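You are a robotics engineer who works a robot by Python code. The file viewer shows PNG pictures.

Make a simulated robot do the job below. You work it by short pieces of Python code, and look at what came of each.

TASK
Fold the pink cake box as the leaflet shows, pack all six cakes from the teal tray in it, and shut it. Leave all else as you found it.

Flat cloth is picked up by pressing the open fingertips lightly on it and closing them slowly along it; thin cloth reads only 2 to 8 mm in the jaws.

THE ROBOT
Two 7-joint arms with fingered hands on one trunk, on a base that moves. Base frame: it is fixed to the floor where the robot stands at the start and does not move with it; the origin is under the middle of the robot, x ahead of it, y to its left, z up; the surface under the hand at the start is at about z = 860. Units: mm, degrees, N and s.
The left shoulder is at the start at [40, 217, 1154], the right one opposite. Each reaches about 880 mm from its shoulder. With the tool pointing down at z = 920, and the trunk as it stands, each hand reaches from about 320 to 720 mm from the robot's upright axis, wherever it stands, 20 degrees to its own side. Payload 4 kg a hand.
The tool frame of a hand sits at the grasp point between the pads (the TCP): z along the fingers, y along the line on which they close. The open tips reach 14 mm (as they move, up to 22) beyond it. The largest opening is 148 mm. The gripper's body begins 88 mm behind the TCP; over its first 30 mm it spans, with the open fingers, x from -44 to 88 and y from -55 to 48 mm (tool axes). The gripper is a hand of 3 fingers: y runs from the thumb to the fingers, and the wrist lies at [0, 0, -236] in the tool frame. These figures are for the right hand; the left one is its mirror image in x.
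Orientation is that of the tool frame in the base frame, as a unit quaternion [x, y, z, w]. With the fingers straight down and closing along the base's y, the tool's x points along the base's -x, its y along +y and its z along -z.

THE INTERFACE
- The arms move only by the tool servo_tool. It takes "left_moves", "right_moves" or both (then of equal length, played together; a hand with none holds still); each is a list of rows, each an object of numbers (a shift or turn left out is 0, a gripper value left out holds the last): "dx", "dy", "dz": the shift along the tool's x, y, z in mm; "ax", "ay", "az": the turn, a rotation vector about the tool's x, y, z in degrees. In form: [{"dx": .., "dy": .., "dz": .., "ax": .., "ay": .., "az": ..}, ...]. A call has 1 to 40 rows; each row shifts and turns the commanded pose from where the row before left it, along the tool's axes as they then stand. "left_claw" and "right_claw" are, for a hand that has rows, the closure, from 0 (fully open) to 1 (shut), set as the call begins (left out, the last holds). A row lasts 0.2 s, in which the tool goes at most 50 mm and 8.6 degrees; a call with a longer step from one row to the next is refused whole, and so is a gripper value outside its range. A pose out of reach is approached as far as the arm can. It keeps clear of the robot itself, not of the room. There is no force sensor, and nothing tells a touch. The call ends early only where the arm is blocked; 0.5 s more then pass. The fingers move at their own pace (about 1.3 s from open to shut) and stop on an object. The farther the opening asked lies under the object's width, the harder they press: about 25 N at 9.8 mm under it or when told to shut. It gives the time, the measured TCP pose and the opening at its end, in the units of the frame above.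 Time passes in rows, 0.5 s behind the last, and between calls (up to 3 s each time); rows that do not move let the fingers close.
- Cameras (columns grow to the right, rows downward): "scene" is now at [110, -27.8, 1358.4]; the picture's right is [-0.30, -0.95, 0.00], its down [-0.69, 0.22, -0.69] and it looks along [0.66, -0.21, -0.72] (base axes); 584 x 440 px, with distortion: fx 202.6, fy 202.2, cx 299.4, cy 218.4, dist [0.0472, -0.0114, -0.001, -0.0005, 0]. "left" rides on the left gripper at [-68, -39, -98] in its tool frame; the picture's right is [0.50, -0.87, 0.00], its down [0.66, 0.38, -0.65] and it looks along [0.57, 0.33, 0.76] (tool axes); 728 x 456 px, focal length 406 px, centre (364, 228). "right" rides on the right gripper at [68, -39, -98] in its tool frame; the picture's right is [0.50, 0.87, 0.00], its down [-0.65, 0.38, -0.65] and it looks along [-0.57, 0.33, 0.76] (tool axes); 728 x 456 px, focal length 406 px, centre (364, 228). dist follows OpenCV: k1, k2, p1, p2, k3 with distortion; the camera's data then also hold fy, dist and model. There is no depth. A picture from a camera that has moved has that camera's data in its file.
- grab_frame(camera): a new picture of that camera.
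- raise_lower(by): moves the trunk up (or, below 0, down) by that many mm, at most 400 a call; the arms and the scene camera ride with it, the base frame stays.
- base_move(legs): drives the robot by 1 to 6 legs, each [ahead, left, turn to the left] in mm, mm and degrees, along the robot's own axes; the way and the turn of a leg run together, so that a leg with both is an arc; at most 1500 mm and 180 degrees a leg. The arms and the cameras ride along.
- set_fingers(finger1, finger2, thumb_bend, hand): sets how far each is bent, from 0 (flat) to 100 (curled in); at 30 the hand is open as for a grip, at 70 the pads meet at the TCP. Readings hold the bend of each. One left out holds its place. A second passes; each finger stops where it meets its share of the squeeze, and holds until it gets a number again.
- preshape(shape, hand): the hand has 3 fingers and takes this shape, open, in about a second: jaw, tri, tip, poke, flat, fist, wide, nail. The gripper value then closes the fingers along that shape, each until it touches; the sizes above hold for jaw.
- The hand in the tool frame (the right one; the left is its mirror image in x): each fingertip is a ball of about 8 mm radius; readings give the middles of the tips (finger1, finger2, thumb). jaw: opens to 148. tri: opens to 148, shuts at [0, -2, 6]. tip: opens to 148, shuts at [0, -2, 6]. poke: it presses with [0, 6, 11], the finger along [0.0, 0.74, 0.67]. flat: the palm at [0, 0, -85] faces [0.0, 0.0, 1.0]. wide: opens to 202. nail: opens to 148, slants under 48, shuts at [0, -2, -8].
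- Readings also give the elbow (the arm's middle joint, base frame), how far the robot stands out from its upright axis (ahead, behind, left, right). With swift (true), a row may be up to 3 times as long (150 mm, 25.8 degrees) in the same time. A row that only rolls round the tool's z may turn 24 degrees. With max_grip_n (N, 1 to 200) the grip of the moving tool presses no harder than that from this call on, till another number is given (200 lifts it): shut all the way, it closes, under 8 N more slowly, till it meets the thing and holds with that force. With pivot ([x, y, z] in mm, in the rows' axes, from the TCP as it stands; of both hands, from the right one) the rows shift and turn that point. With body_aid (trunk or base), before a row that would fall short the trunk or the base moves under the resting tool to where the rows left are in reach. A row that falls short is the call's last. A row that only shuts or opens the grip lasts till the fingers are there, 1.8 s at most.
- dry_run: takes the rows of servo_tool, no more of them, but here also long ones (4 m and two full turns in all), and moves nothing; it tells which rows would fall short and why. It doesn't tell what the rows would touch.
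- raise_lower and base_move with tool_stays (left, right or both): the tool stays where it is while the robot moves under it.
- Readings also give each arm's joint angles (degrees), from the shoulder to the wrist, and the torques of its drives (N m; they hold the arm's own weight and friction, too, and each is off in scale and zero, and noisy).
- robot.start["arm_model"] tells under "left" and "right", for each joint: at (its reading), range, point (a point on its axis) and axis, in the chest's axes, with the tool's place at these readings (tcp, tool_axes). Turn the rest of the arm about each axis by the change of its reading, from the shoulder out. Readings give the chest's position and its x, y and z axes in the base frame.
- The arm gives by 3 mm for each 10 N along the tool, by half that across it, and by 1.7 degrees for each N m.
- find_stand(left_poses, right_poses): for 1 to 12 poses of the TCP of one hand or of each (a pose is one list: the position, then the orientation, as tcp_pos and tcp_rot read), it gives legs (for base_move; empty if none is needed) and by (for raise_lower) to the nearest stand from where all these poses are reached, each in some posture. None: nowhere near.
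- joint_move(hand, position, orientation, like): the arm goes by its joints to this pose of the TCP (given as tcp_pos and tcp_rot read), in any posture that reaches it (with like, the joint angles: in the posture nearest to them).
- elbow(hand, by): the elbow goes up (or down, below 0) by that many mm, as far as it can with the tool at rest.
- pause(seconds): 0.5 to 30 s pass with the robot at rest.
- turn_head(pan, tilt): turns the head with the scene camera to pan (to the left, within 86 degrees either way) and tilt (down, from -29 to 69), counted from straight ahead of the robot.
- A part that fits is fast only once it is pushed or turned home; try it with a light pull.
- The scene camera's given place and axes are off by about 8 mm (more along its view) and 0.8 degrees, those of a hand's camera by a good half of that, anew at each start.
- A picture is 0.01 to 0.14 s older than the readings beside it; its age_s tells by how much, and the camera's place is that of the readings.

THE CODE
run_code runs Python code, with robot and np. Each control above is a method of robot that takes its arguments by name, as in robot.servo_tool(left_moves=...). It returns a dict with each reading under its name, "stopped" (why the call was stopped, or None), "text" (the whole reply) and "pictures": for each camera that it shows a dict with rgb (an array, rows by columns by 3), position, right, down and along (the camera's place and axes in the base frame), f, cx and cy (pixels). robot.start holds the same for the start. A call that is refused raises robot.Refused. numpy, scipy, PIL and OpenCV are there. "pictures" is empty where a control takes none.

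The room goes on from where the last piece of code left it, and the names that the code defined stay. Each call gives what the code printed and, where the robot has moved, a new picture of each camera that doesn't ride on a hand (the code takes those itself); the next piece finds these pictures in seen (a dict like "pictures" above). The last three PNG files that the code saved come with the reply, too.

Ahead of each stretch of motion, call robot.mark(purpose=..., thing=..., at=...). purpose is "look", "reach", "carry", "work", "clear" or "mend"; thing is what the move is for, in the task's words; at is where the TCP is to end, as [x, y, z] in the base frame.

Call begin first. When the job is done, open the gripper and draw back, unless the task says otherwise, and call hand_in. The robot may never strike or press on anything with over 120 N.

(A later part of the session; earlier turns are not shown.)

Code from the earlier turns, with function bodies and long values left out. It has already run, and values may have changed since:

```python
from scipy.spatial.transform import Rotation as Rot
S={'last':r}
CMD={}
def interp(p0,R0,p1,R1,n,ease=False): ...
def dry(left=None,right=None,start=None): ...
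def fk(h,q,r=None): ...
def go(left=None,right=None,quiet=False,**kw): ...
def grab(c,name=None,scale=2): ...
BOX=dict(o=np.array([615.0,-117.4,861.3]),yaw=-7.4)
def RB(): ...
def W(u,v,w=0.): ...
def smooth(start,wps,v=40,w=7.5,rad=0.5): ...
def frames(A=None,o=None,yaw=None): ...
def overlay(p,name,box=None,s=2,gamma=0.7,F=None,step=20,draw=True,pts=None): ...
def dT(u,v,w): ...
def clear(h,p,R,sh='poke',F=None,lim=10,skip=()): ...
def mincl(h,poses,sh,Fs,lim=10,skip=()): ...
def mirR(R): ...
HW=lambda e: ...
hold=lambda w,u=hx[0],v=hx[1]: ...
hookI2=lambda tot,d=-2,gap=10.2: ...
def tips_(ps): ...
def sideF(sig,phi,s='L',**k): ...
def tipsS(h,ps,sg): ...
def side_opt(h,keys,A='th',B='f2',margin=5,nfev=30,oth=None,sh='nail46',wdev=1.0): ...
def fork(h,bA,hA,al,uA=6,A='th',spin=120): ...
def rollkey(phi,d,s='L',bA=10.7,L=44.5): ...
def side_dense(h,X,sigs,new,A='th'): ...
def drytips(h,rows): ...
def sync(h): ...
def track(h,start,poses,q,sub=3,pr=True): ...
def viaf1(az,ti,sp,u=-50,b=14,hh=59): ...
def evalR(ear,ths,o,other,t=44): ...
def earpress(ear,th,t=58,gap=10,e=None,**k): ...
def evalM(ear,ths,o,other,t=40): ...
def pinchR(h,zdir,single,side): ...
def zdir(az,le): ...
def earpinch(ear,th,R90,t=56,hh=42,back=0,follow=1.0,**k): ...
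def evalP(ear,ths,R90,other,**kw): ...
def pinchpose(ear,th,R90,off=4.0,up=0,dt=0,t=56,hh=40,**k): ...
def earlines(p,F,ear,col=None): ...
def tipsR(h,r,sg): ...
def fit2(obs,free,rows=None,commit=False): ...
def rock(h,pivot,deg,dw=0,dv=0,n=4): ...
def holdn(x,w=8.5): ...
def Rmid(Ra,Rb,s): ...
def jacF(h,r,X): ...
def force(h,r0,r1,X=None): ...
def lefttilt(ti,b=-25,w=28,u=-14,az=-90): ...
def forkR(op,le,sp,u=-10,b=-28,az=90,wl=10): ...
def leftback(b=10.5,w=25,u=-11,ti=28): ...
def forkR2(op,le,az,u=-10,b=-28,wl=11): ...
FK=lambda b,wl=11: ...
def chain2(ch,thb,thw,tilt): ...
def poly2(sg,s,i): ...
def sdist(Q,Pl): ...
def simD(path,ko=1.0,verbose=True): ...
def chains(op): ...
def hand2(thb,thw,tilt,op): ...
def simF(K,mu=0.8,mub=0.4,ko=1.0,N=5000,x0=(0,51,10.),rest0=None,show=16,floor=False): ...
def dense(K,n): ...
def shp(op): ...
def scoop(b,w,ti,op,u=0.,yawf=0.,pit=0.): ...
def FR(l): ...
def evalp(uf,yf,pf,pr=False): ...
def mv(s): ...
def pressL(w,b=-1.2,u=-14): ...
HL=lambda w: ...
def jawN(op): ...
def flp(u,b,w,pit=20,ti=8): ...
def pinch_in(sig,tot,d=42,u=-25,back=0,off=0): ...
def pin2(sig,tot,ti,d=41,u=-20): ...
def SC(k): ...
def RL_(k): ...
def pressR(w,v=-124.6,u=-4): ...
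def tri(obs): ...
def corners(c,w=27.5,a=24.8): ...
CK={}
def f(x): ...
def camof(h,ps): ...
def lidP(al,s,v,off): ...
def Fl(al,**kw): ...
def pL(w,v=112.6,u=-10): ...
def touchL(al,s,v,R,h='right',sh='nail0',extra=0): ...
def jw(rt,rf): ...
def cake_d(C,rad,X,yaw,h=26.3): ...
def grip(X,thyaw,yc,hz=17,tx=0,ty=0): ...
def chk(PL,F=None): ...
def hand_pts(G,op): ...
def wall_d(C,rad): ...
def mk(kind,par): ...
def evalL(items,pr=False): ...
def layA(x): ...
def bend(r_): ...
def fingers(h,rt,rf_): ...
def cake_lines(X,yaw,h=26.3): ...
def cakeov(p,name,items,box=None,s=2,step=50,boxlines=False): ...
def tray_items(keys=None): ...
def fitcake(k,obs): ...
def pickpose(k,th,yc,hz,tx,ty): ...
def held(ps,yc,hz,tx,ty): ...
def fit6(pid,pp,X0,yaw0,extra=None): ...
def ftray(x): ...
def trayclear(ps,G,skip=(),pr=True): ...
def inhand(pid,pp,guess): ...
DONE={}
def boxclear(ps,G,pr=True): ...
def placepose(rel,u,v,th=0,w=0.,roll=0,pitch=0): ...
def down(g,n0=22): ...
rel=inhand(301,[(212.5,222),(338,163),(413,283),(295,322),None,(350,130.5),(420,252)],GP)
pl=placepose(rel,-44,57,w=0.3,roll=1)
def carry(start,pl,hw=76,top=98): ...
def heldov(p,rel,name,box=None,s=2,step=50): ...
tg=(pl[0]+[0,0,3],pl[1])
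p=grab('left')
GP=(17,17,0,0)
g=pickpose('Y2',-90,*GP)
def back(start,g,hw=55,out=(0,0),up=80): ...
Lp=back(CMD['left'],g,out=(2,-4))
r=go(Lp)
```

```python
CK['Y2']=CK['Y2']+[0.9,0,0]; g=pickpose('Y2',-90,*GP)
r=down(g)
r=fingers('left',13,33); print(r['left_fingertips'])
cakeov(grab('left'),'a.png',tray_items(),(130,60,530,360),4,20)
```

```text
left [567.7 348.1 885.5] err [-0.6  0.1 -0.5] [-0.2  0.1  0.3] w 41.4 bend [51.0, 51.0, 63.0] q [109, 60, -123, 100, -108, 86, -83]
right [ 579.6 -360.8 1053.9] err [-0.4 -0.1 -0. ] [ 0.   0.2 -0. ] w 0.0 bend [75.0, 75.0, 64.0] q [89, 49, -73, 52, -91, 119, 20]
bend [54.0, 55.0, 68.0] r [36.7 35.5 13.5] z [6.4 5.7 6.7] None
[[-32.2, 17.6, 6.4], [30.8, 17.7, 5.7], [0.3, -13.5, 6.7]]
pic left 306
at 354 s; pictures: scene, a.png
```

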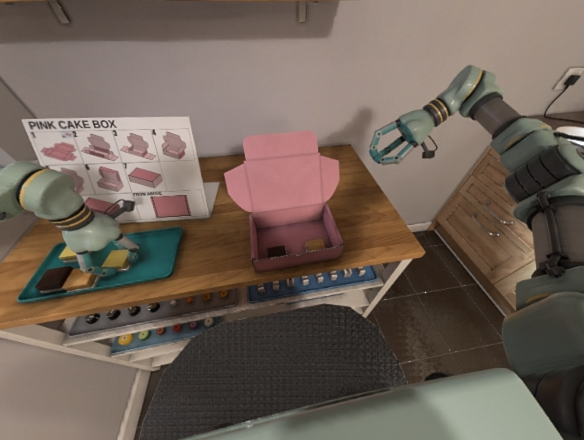

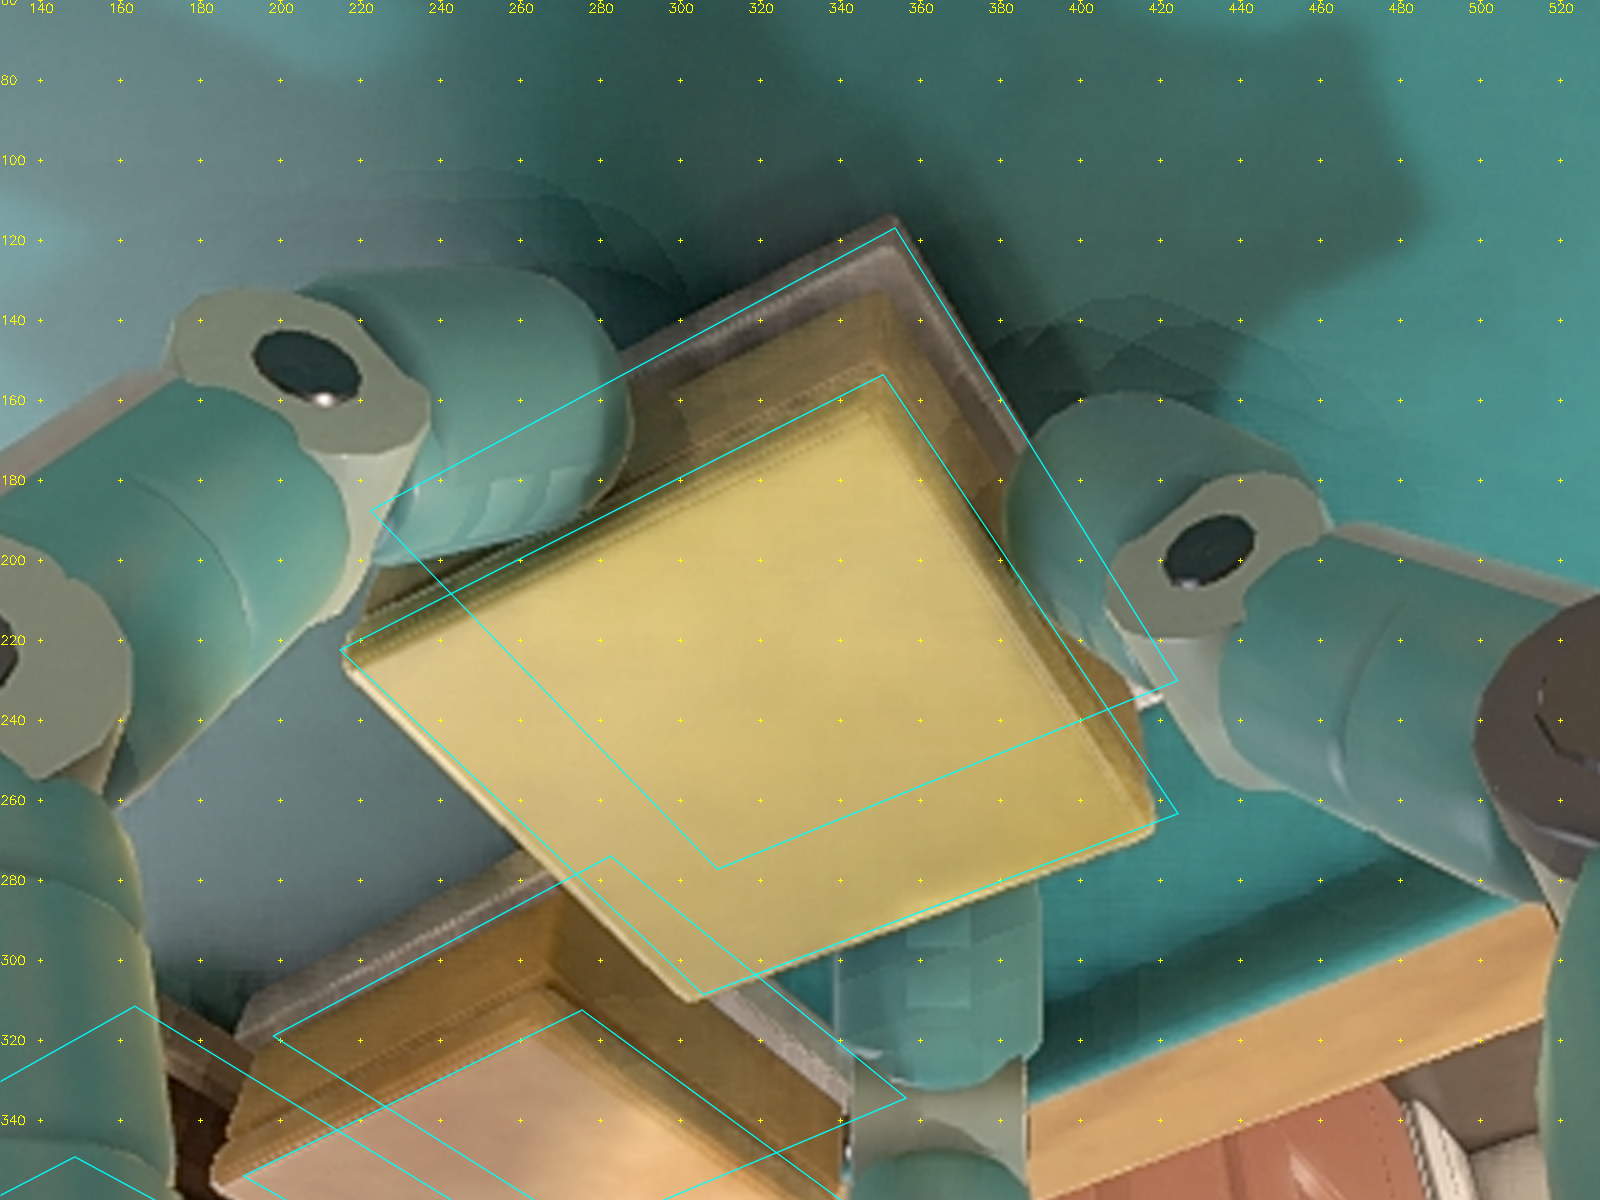

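```python
rel=inhand(306,[(215.5,224),(349,160),(419,267),(302,311.5),None,(351.5,121),(421,234)],GP)
pl=placepose(rel,46.5,0,th=-180,w=0.5); print(boxclear(pl,(20,43)))
Lp=carry(CMD['left'],pl); print(len(Lp),mincl('left',Lp,jw(12,38),frames(),lim=25)); dry(Lp)
print(track('left',CMD['left'],Lp,S['last']['left_joint angles'],pr=False)[-1][0].round())
```

```text
[ 0.1  2.1  0.1 -0.6  0.4 -1.1] [-0.7  0.6 -0.3 -0.9  0.3 -0.   0.4 -0.9  0.7  0.9 -0.4  0.4]
tips in cake frame [[0.8, 32.5, 16.8], [2.0, -30.5, 17.0], [32.6, 0.6, 16.6]]
{'uw': (14.3, 'f11'), 'vw': (50.0, 'f21'), 'floor': 8.8}
18 {'table:th0': 15.1, 'table:f10': 15.1, 'table:f20': 15.1}
every row is in reach
left fingertips at the last pose, as now bent (base frame): [[540.0, -138.0, 956.0], [546.0, -76.0, 955.0], [511.0, -103.0, 955.0]]
[ 107.   -0. -109.   79.  -95.   90. -131.]
at 354 s; pictures: scene
```

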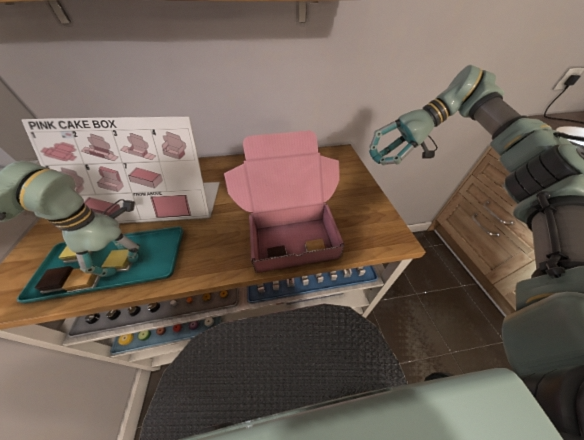

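```python
robot.mark(purpose='carry',thing='yellow cake into the pink box',at=[float(x) for x in pl[0]])
r=go(Lp); print(r['left_fingertips'])
heldov(grab('left'),rel,'a.png')
```

```text
left [ 524.2 -105.1  962.2] err [-0.5 -0.2  0.8] [-0.2  0.1 -0.1] w 29.5 bend [54.0, 55.0, 67.0] q [108, 1, -108, 82, -95, 90, -129]
right [ 580.8 -362.5 1053.5] err [ 0.8 -1.8 -0.4] [ 0.1  0.1 -0.1] w 0.0 bend [75.0, 75.0, 64.0] q [89, 50, -73, 53, -91, 119, 20]
[[-32.2, 17.6, 6.4], [30.8, 17.7, 5.7], [0.2, -12.9, 6.0]]
pic left 307
at 359 s; pictures: scene, a.png
```

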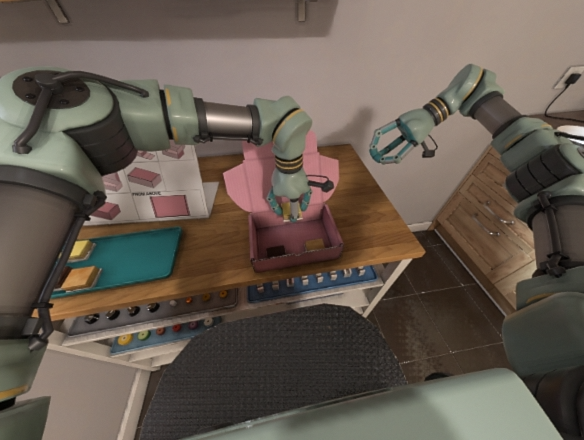

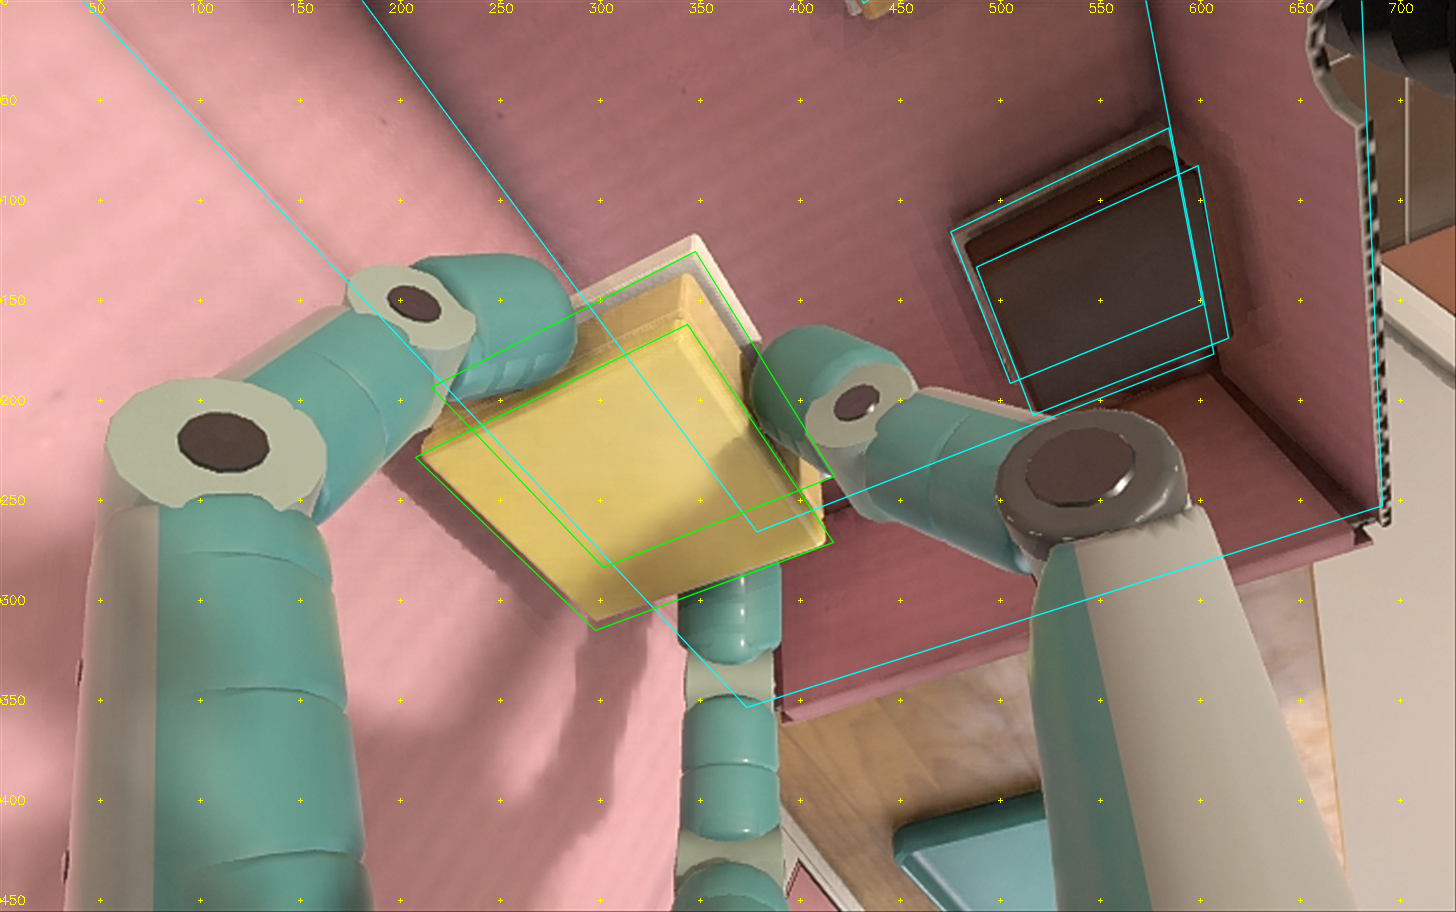

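```python
pl=placepose(rel,47.3,0.5,th=-180,w=0.)
r=go(smooth(CMD['left'],[(pl[0]+[0,0,16],pl[1],20),(pl[0],pl[1],8)]))
robot.mark(purpose='clear',thing='yellow cake: let go in the box',at=[float(x) for x in pl[0]+[0,0,80]])
r=fingers('left',22,43)
DONE['Y2']=[47,0.5,0]; CK.pop('Y2')
p=grab('left'); cakeov(p,'b.png',[(W(c[0],c[1],0),BOX['yaw']+c[2]) for c in DONE.values()],boxlines=True)
```

```text
left [ 526.  -104.2  885.4] err [0.4 0.3 0.5] [-0.2  0.1 -0.1] w 29.4 bend [55.0, 55.0, 67.0] q [100, 0, -111, 82, -99, 83, -125]
right [ 580.4 -362.6 1053.7] err [ 0.4 -1.9 -0.2] [ 0.1  0.1 -0.1] w 0.0 bend [75.0, 75.0, 64.0] q [89, 50, -73, 53, -91, 119, 20]
bend [51.0, 51.0, 63.0] r [41.7 43.  22. ] z [5.5 6.2 6.2] None
pic left 308
at 362 s; pictures: scene, b.png
```

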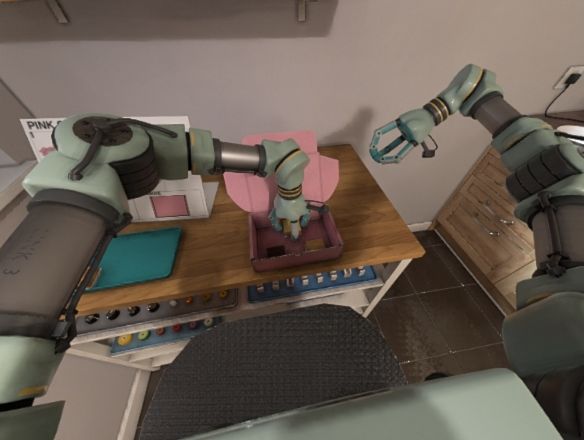

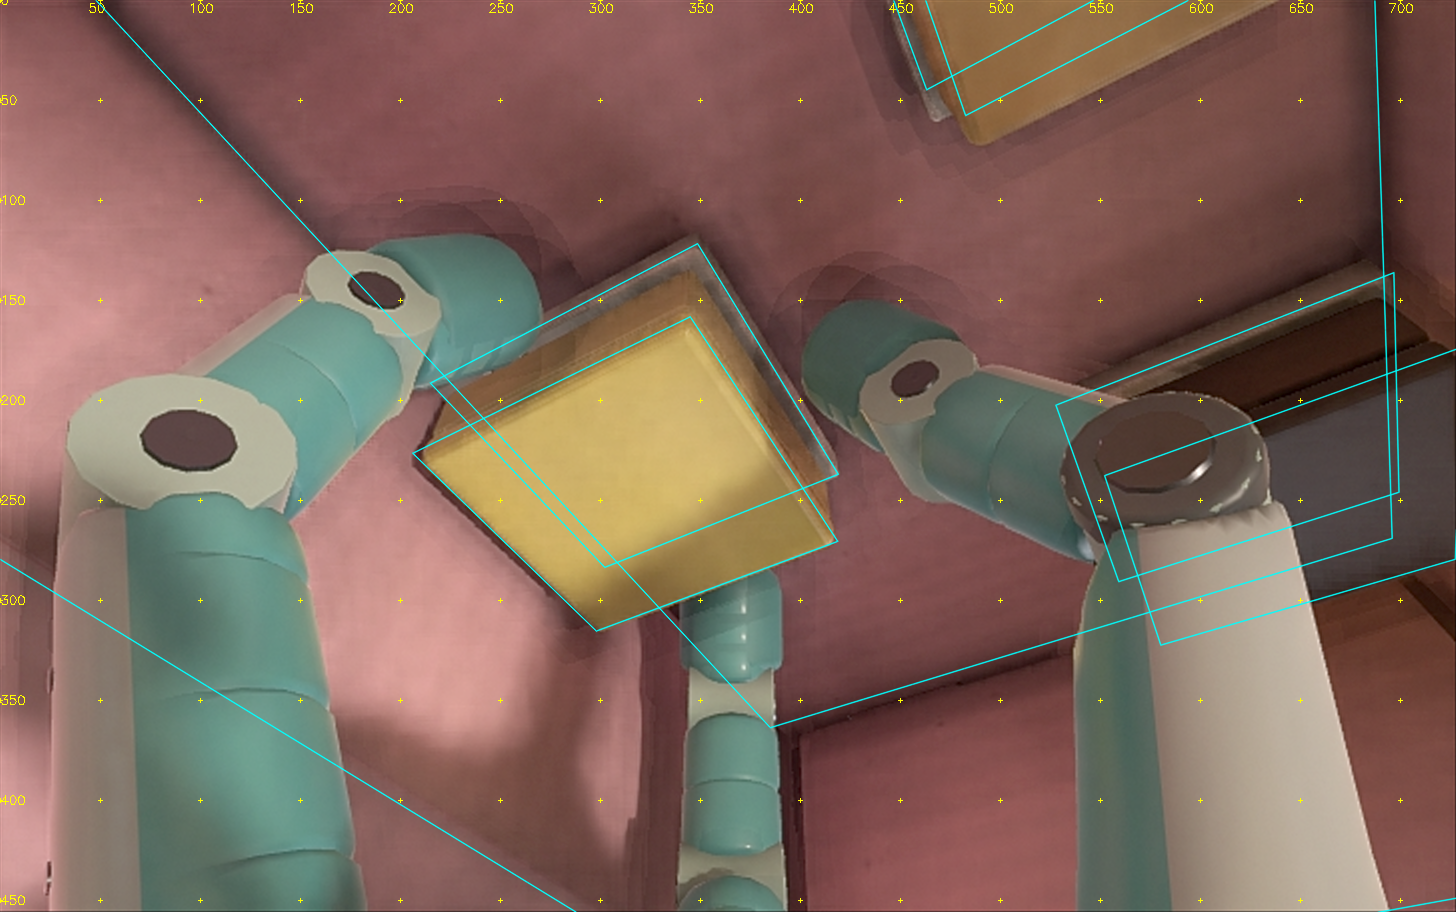

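```python
RF_=22.; YF=RF_*0.5-7.3-24.6
GP=(YF+1.5,17.3,-10,2); g=pickpose('Y1',-90,*GP); print(trayclear(g,(59,27)))
Lp=back(CMD['left'],g,out=(-6,0),hw=58); print(len(Lp),mincl('left',Lp[2:],jw(22,43),frames(),lim=15,skip=('oL','oR','eFL','eFR','eBL','eBR')),clear('left',*Lp[-1],jw(59,27),lim=40)); dry(Lp)
o=track('left',CMD['left'],Lp,S['last']['left_joint angles'],pr=False); print(o[-1][0].round(),fk('left',o[-1][0])[2][3].round())
robot.mark(purpose='reach',thing='second yellow cake on the teal tray',at=[float(x) for x in g[0]])
r=go(Lp,max_grip_n=25)
r=fingers('left',59,27)
cakeov(grab('left'),'a.png',tray_items())
cakeov(grab('scene'),'b.png',[(W(c[0],c[1],0),BOX['yaw']+c[2]) for c in DONE.values()],(230,180,370,290),10,10,boxlines=True)
overlay(grab('right'),'c.png',(300,0,650,200),4)
```

```text
{'Y1': (-0.8, 'f10'), 'rim': (3.5, 'f10'), 'floor': 3.8}
21 {} {}
every row is in reach
left fingertips at the last pose, as now bent (base frame): [[676.0, 511.0, 931.0], [603.0, 519.0, 943.0], [635.0, 472.0, 938.0]]
[ 107.   46. -132.   41.  -95.  109. -137.] [ 406.  448. 1210.]
left [636.9 493.9 945.2] err [-0.7  0.   1.7] [ 0.1 -0.   0. ] w 42.5 bend [51.0, 51.0, 62.0] q [106, 49, -126, 45, -102, 112, -135]
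right [ 578.9 -361.2 1055.5] err [-1.1 -0.5  1.6] [-0.   0.3  0.1] w 0.0 bend [75.0, 75.0, 64.0] q [89, 50, -73, 52, -91, 119, 20]
bend [59.0, 59.0, 43.0] r [28.2 27.  59.9] z [6.3 5.3 5.8] None
pic left 309
pic scene 310
pic right 311
at 368 s; pictures: scene, a.png, b.png, c.png
```

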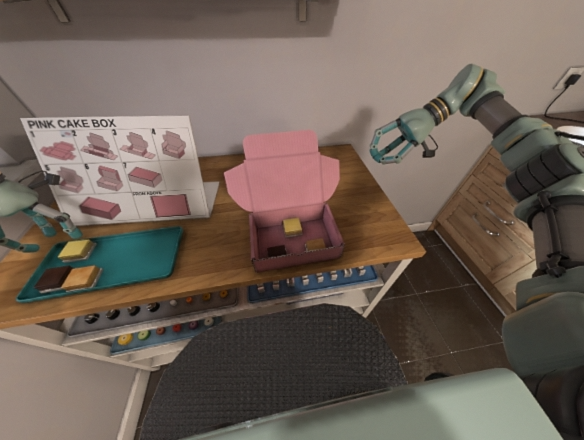

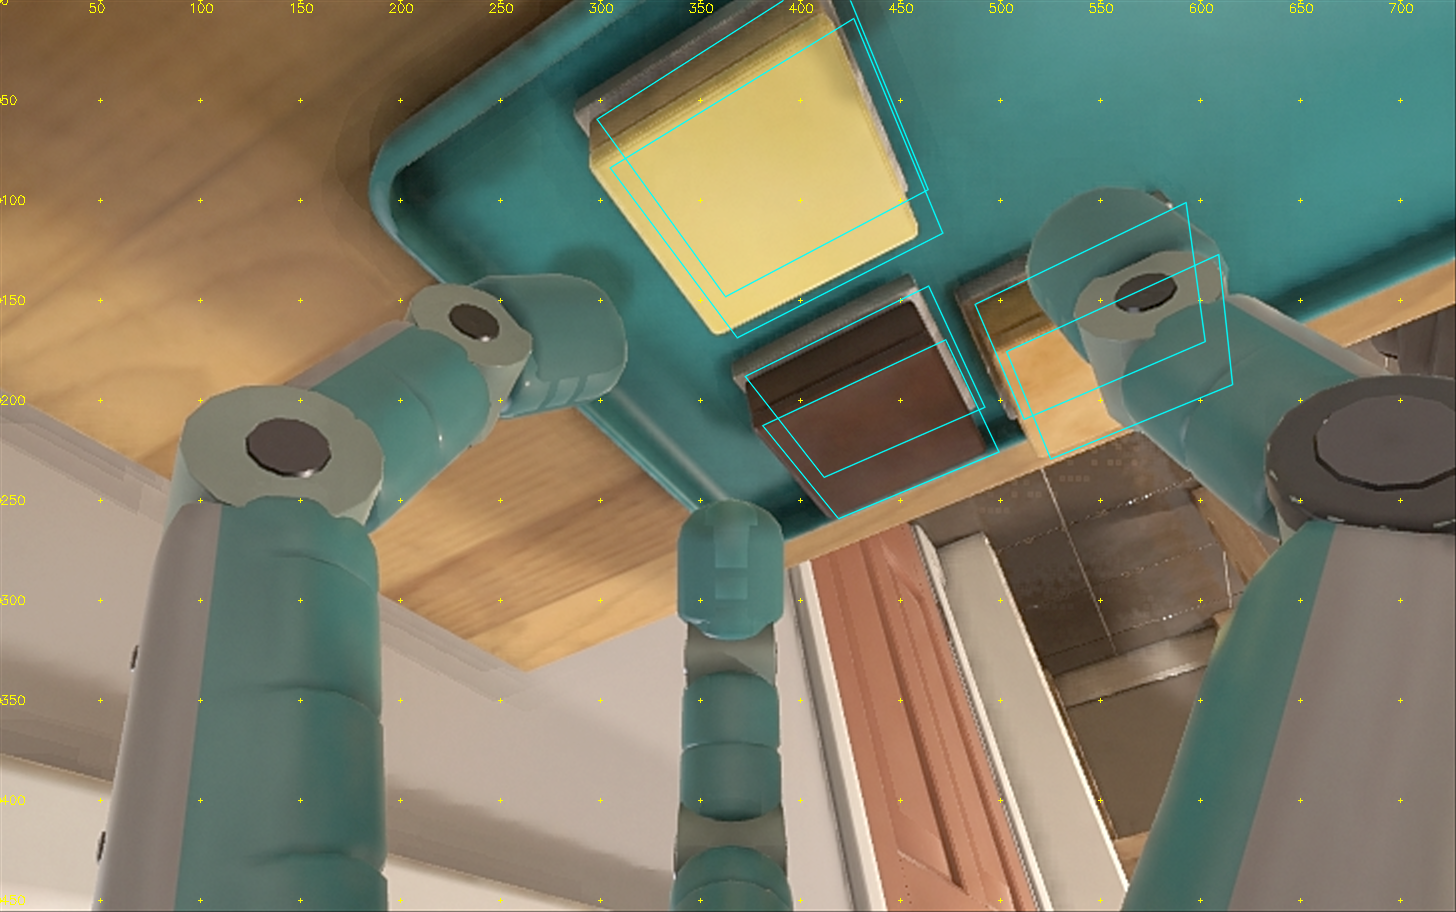

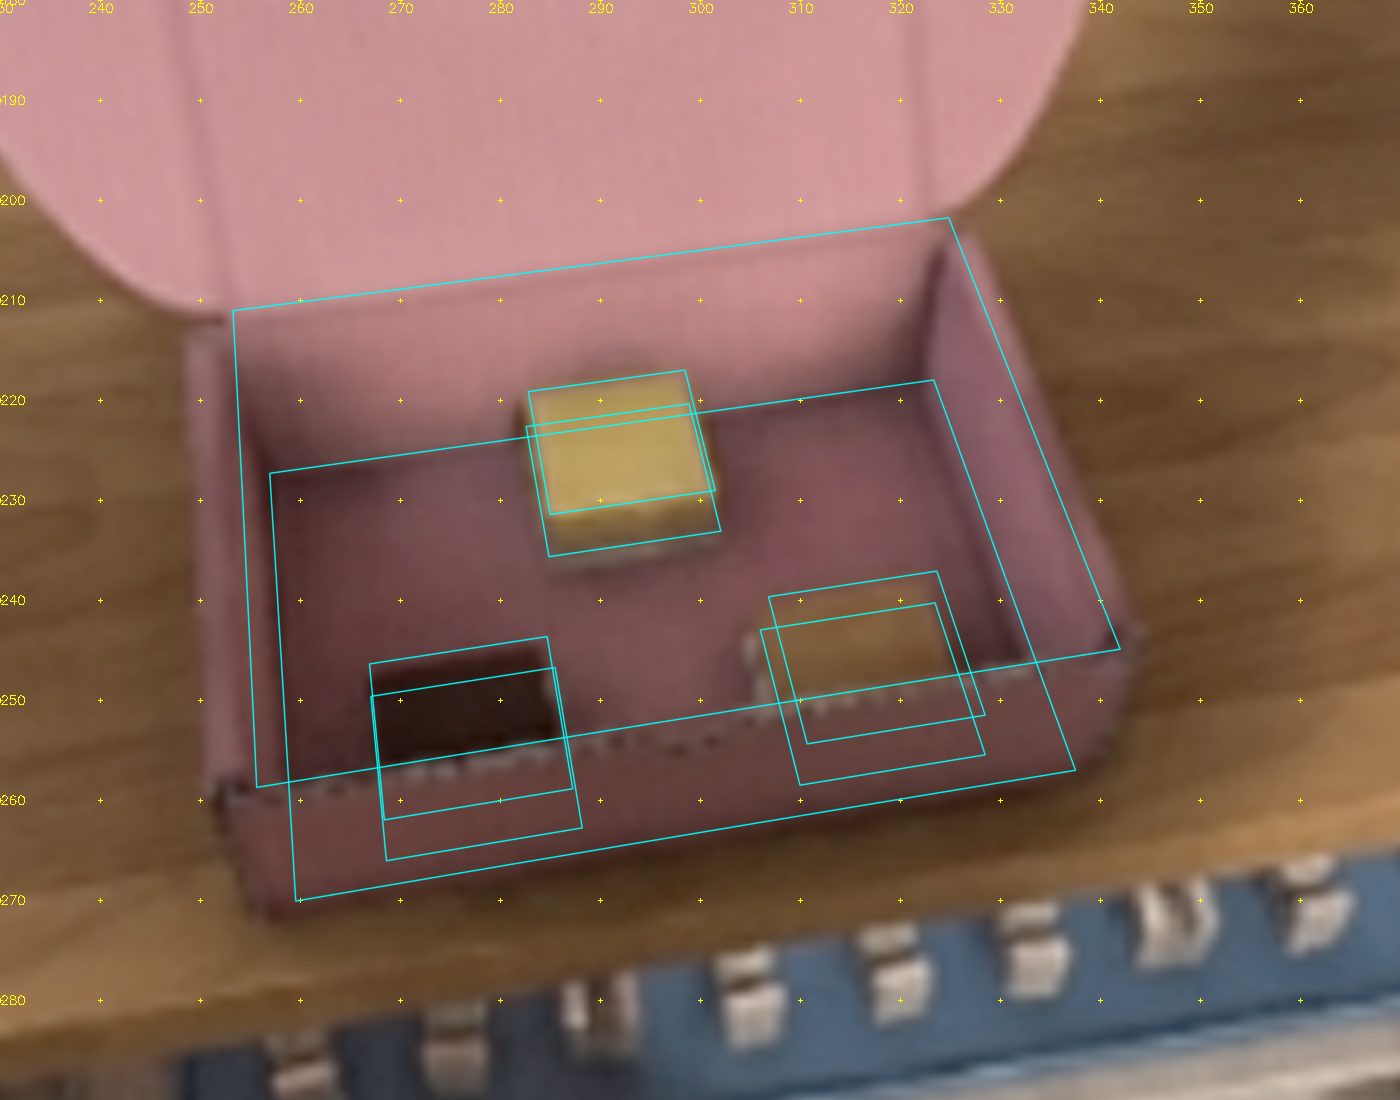

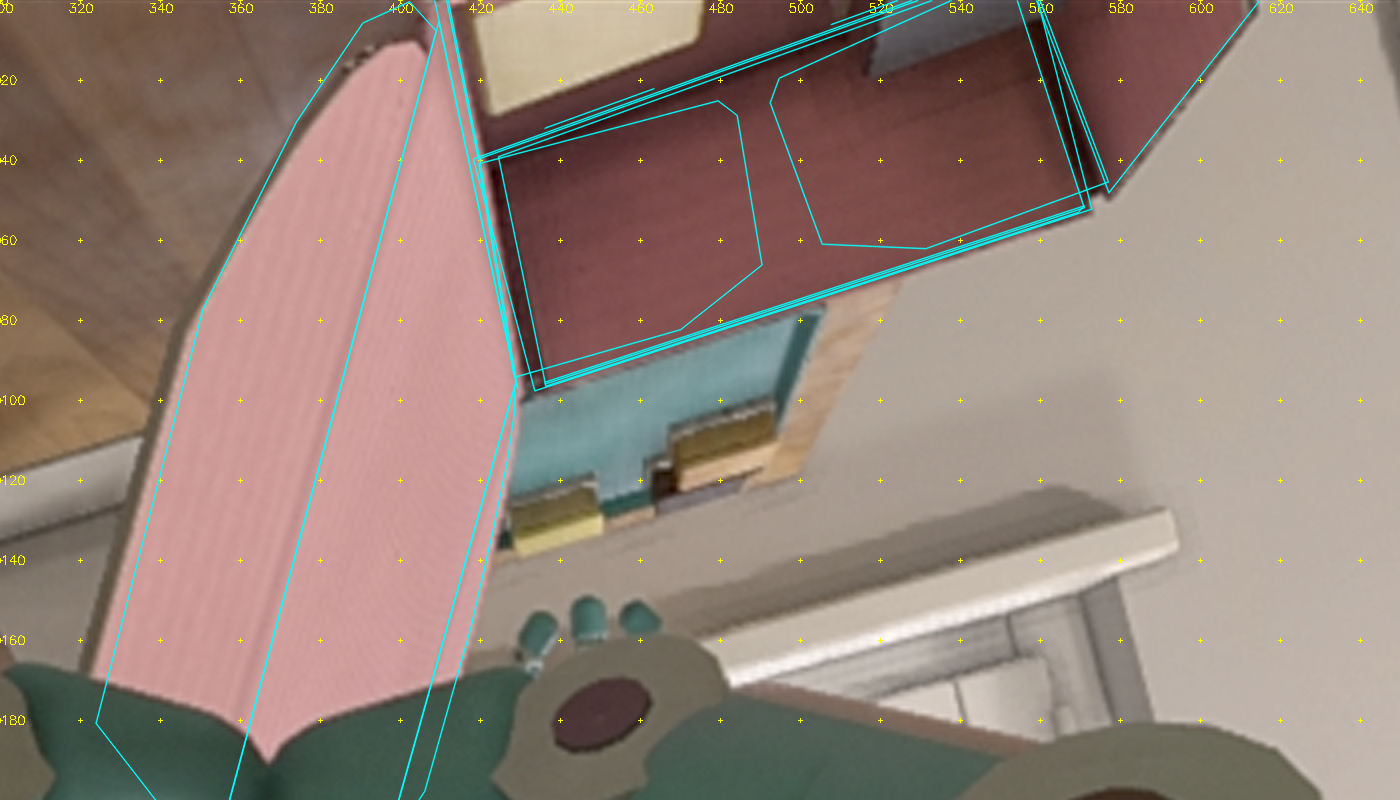

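```python
BOX['o']=BOX['o']+RB().apply([0,1.5,0])
DONE.update(O2=[-44.5,-57.3,0],C2=[-46.3,56.5,0],Y2=[47,-1,0])
fitcake('Y1',{309:[(358,168.5),(294.5,81),(413,13.5),(459.5,118)]})
fitcake('C1',{309:[(414,259),(376,214),(466,169),(493.5,224)]})
GP=(-22.8,17.5,-10,2); g=pickpose('Y1',-90,*GP); print(trayclear(g,(59.5,27.5)))
r=go(smooth(CMD['left'],[(g[0]+[0,0,24],g[1],17),(g[0],g[1],9)]),max_grip_n=5)
cakeov(grab('left'),'b.png',tray_items(),(230,30,630,330),4,20)
```

```text
Y1 [-54.8 593.9  -0.3] was [-56.9 589.9   0.5] [-0.2  0.2 -0.5  2.7  1.3 -1.8 -0.3  0.2]
C1 [-134.3  600.2    1.2] was [-136.5  597.8    0.6] [ 0.7 -0.5 -0.3 -1.4 -0.5  0.6  0.3  0.9]
{'Y1': (2.4, 'f10'), 'rim': (1.6, 'f10'), 'floor': 3.8}
left [642.1 500.8 886.8] err [ 1.2 -0.1  1.2] [ 0.2  0.3 -0.1] w 63.2 bend [59.0, 59.0, 43.0] q [98, 48, -123, 40, -99, 106, -136]
right [ 578.9 -361.3 1055.4] err [-1.1 -0.6  1.5] [-0.   0.3  0.1] w 0.0 bend [75.0, 75.0, 64.0] q [89, 50, -73, 53, -91, 119, 20]
pic left 312
at 370 s; pictures: scene, b.png
```

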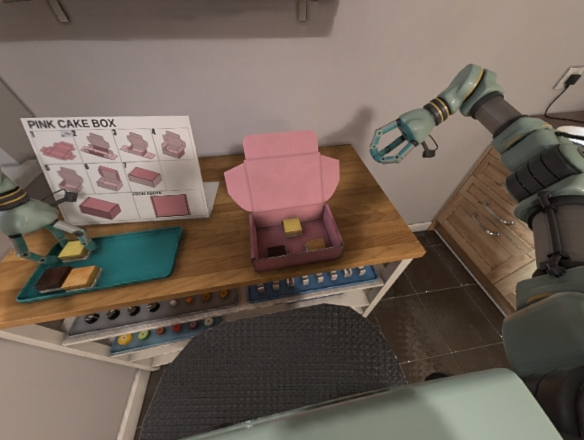

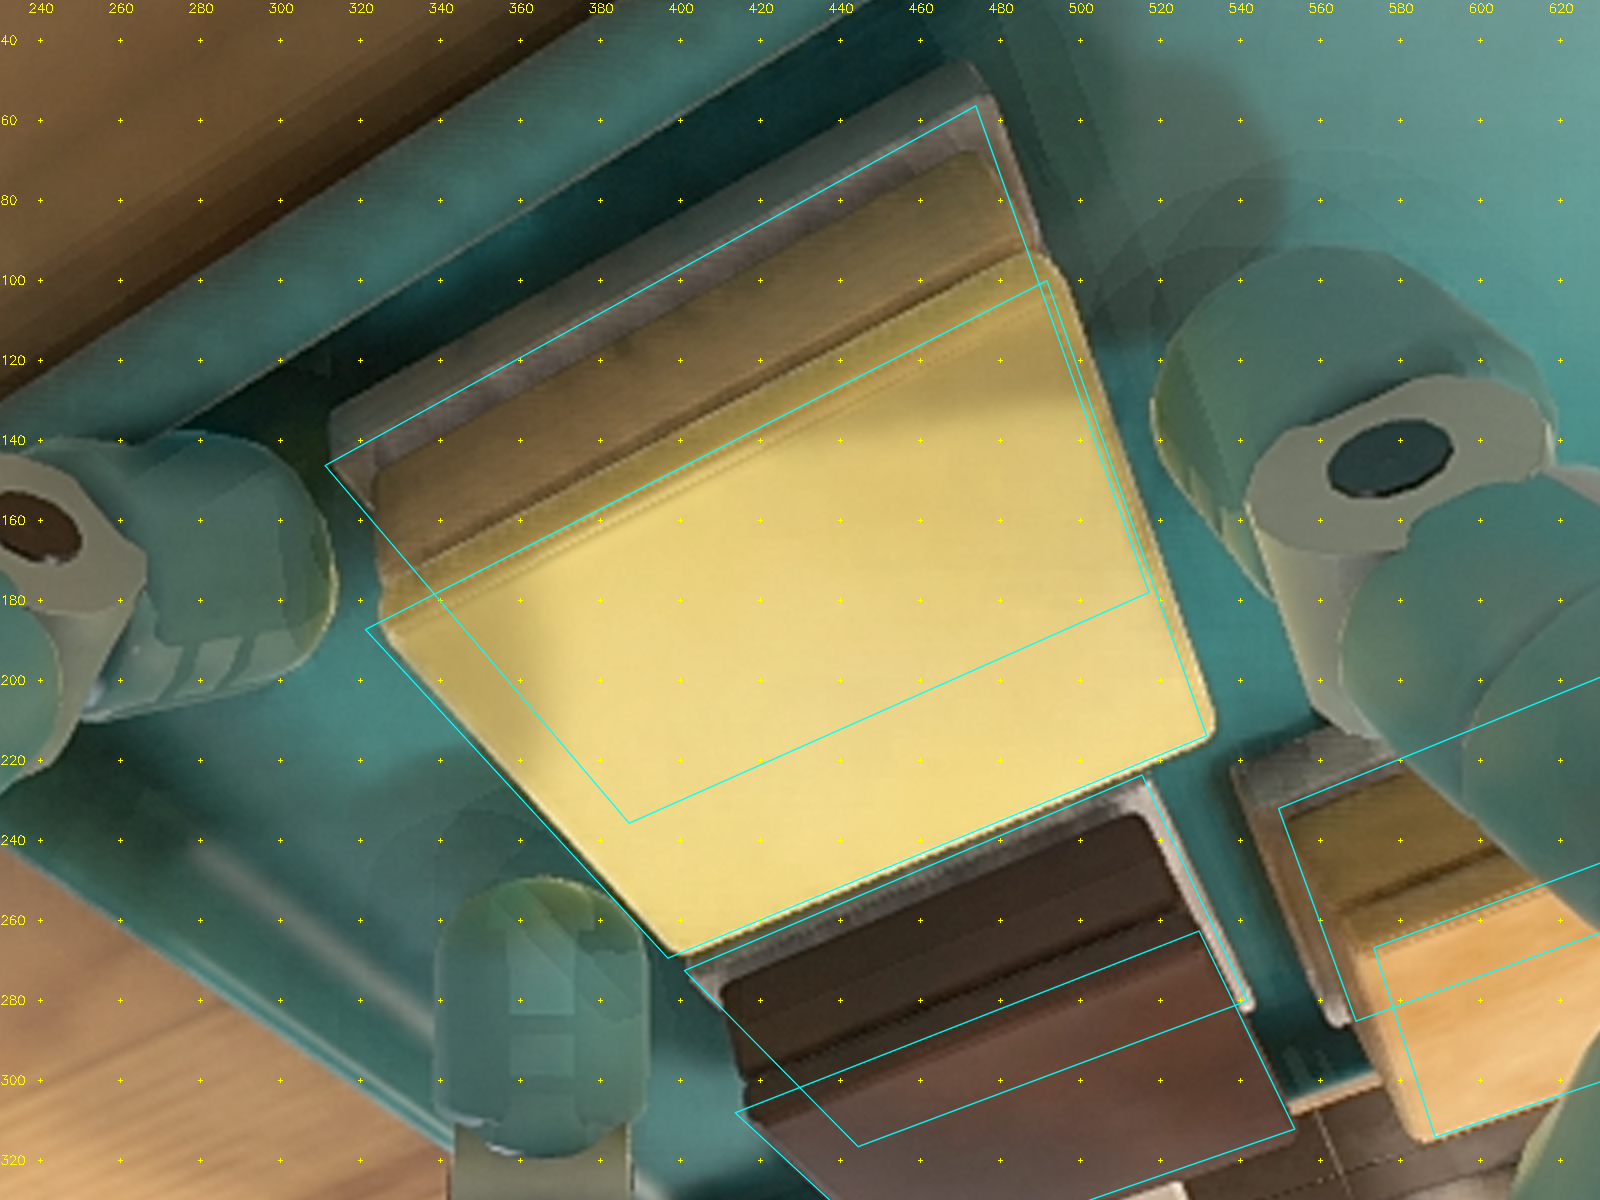

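```python
r=fingers('left',48,17); print(r['left_fingertips'])
cakeov(grab('left'),'b.png',tray_items(),(230,30,630,330),4,20)
```

```text
bend [60.0, 60.0, 48.0] r [26.  24.1 48.7] z [6.8 8.4 6. ] None
[[-22.2, 13.5, 6.8], [20.3, 13.0, 8.4], [0.2, -48.7, 6.0]]
pic left 313
at 371 s; pictures: scene, b.png
```

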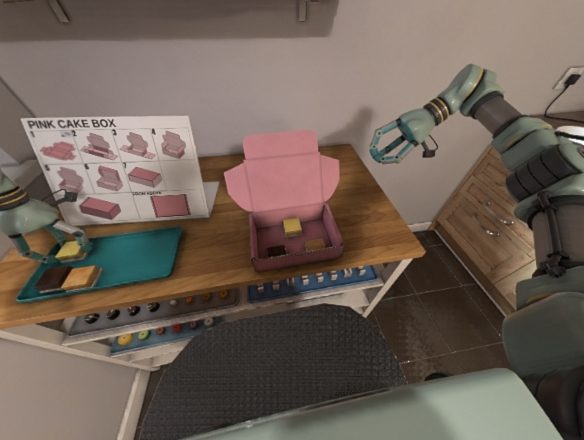

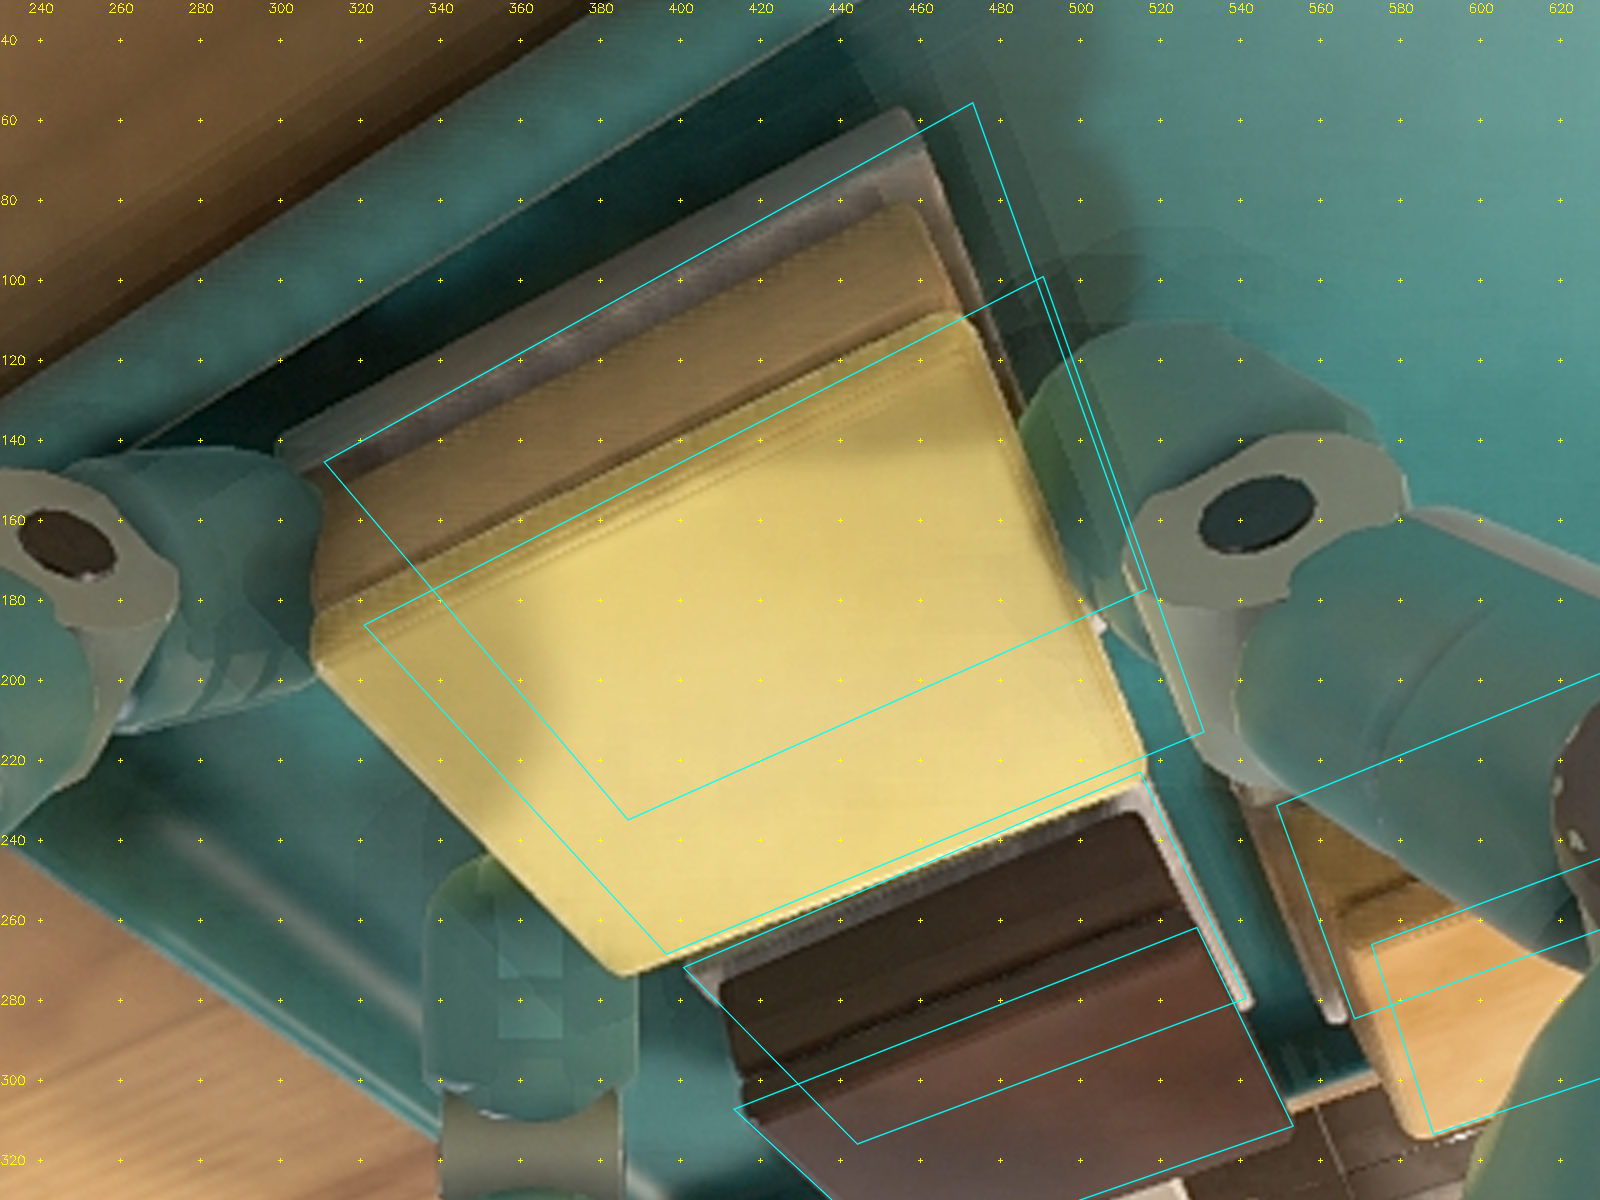

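```python
rel=inhand(313,[(307,195),(474,116),(518,224),(386,275),(299,149),(461,68)],(-18.5,17.5,-10,2))
robot.mark(purpose='carry',thing='second yellow cake into the pink box',at=[float(x) for x in W(10,-58,22)])
r=go(interp(*CMD['left'],g[0]+[0,0,32]+dT(-2,-3,0),g[1],4,ease=True)); print(r['left_fingertips'])
heldov(grab('left'),rel,'a.png',(230,30,630,330),4,20)
```

```text
[-0.6  0.1  0.5 -0.  -2.7 -0. ] [ 0.  -0.6 -0.2 -0.4  0.3  0.7 -1.2 -1.4  0.3  2.5  0.6 -0.6]
tips in cake frame [[-32.0, 22.2, 12.8], [-31.1, -20.0, 18.8], [30.4, 0.7, 16.6]]
left [639.6 497.9 918.1] err [ 1.1 -0.3  0.5] [0.2 0.3 0.1] w 51.0 bend [60.0, 60.0, 48.0] q [102, 48, -125, 43, -101, 109, -136]
right [ 579.1 -361.2 1055.4] err [-0.9 -0.5  1.5] [0.  0.2 0.1] w 0.0 bend [75.0, 75.0, 64.0] q [89, 50, -73, 52, -91, 119, 20]
[[-22.2, 13.5, 6.8], [21.2, 13.6, 8.0], [0.2, -48.7, 6.0]]
pic left 314
at 373 s; pictures: scene, a.png
```

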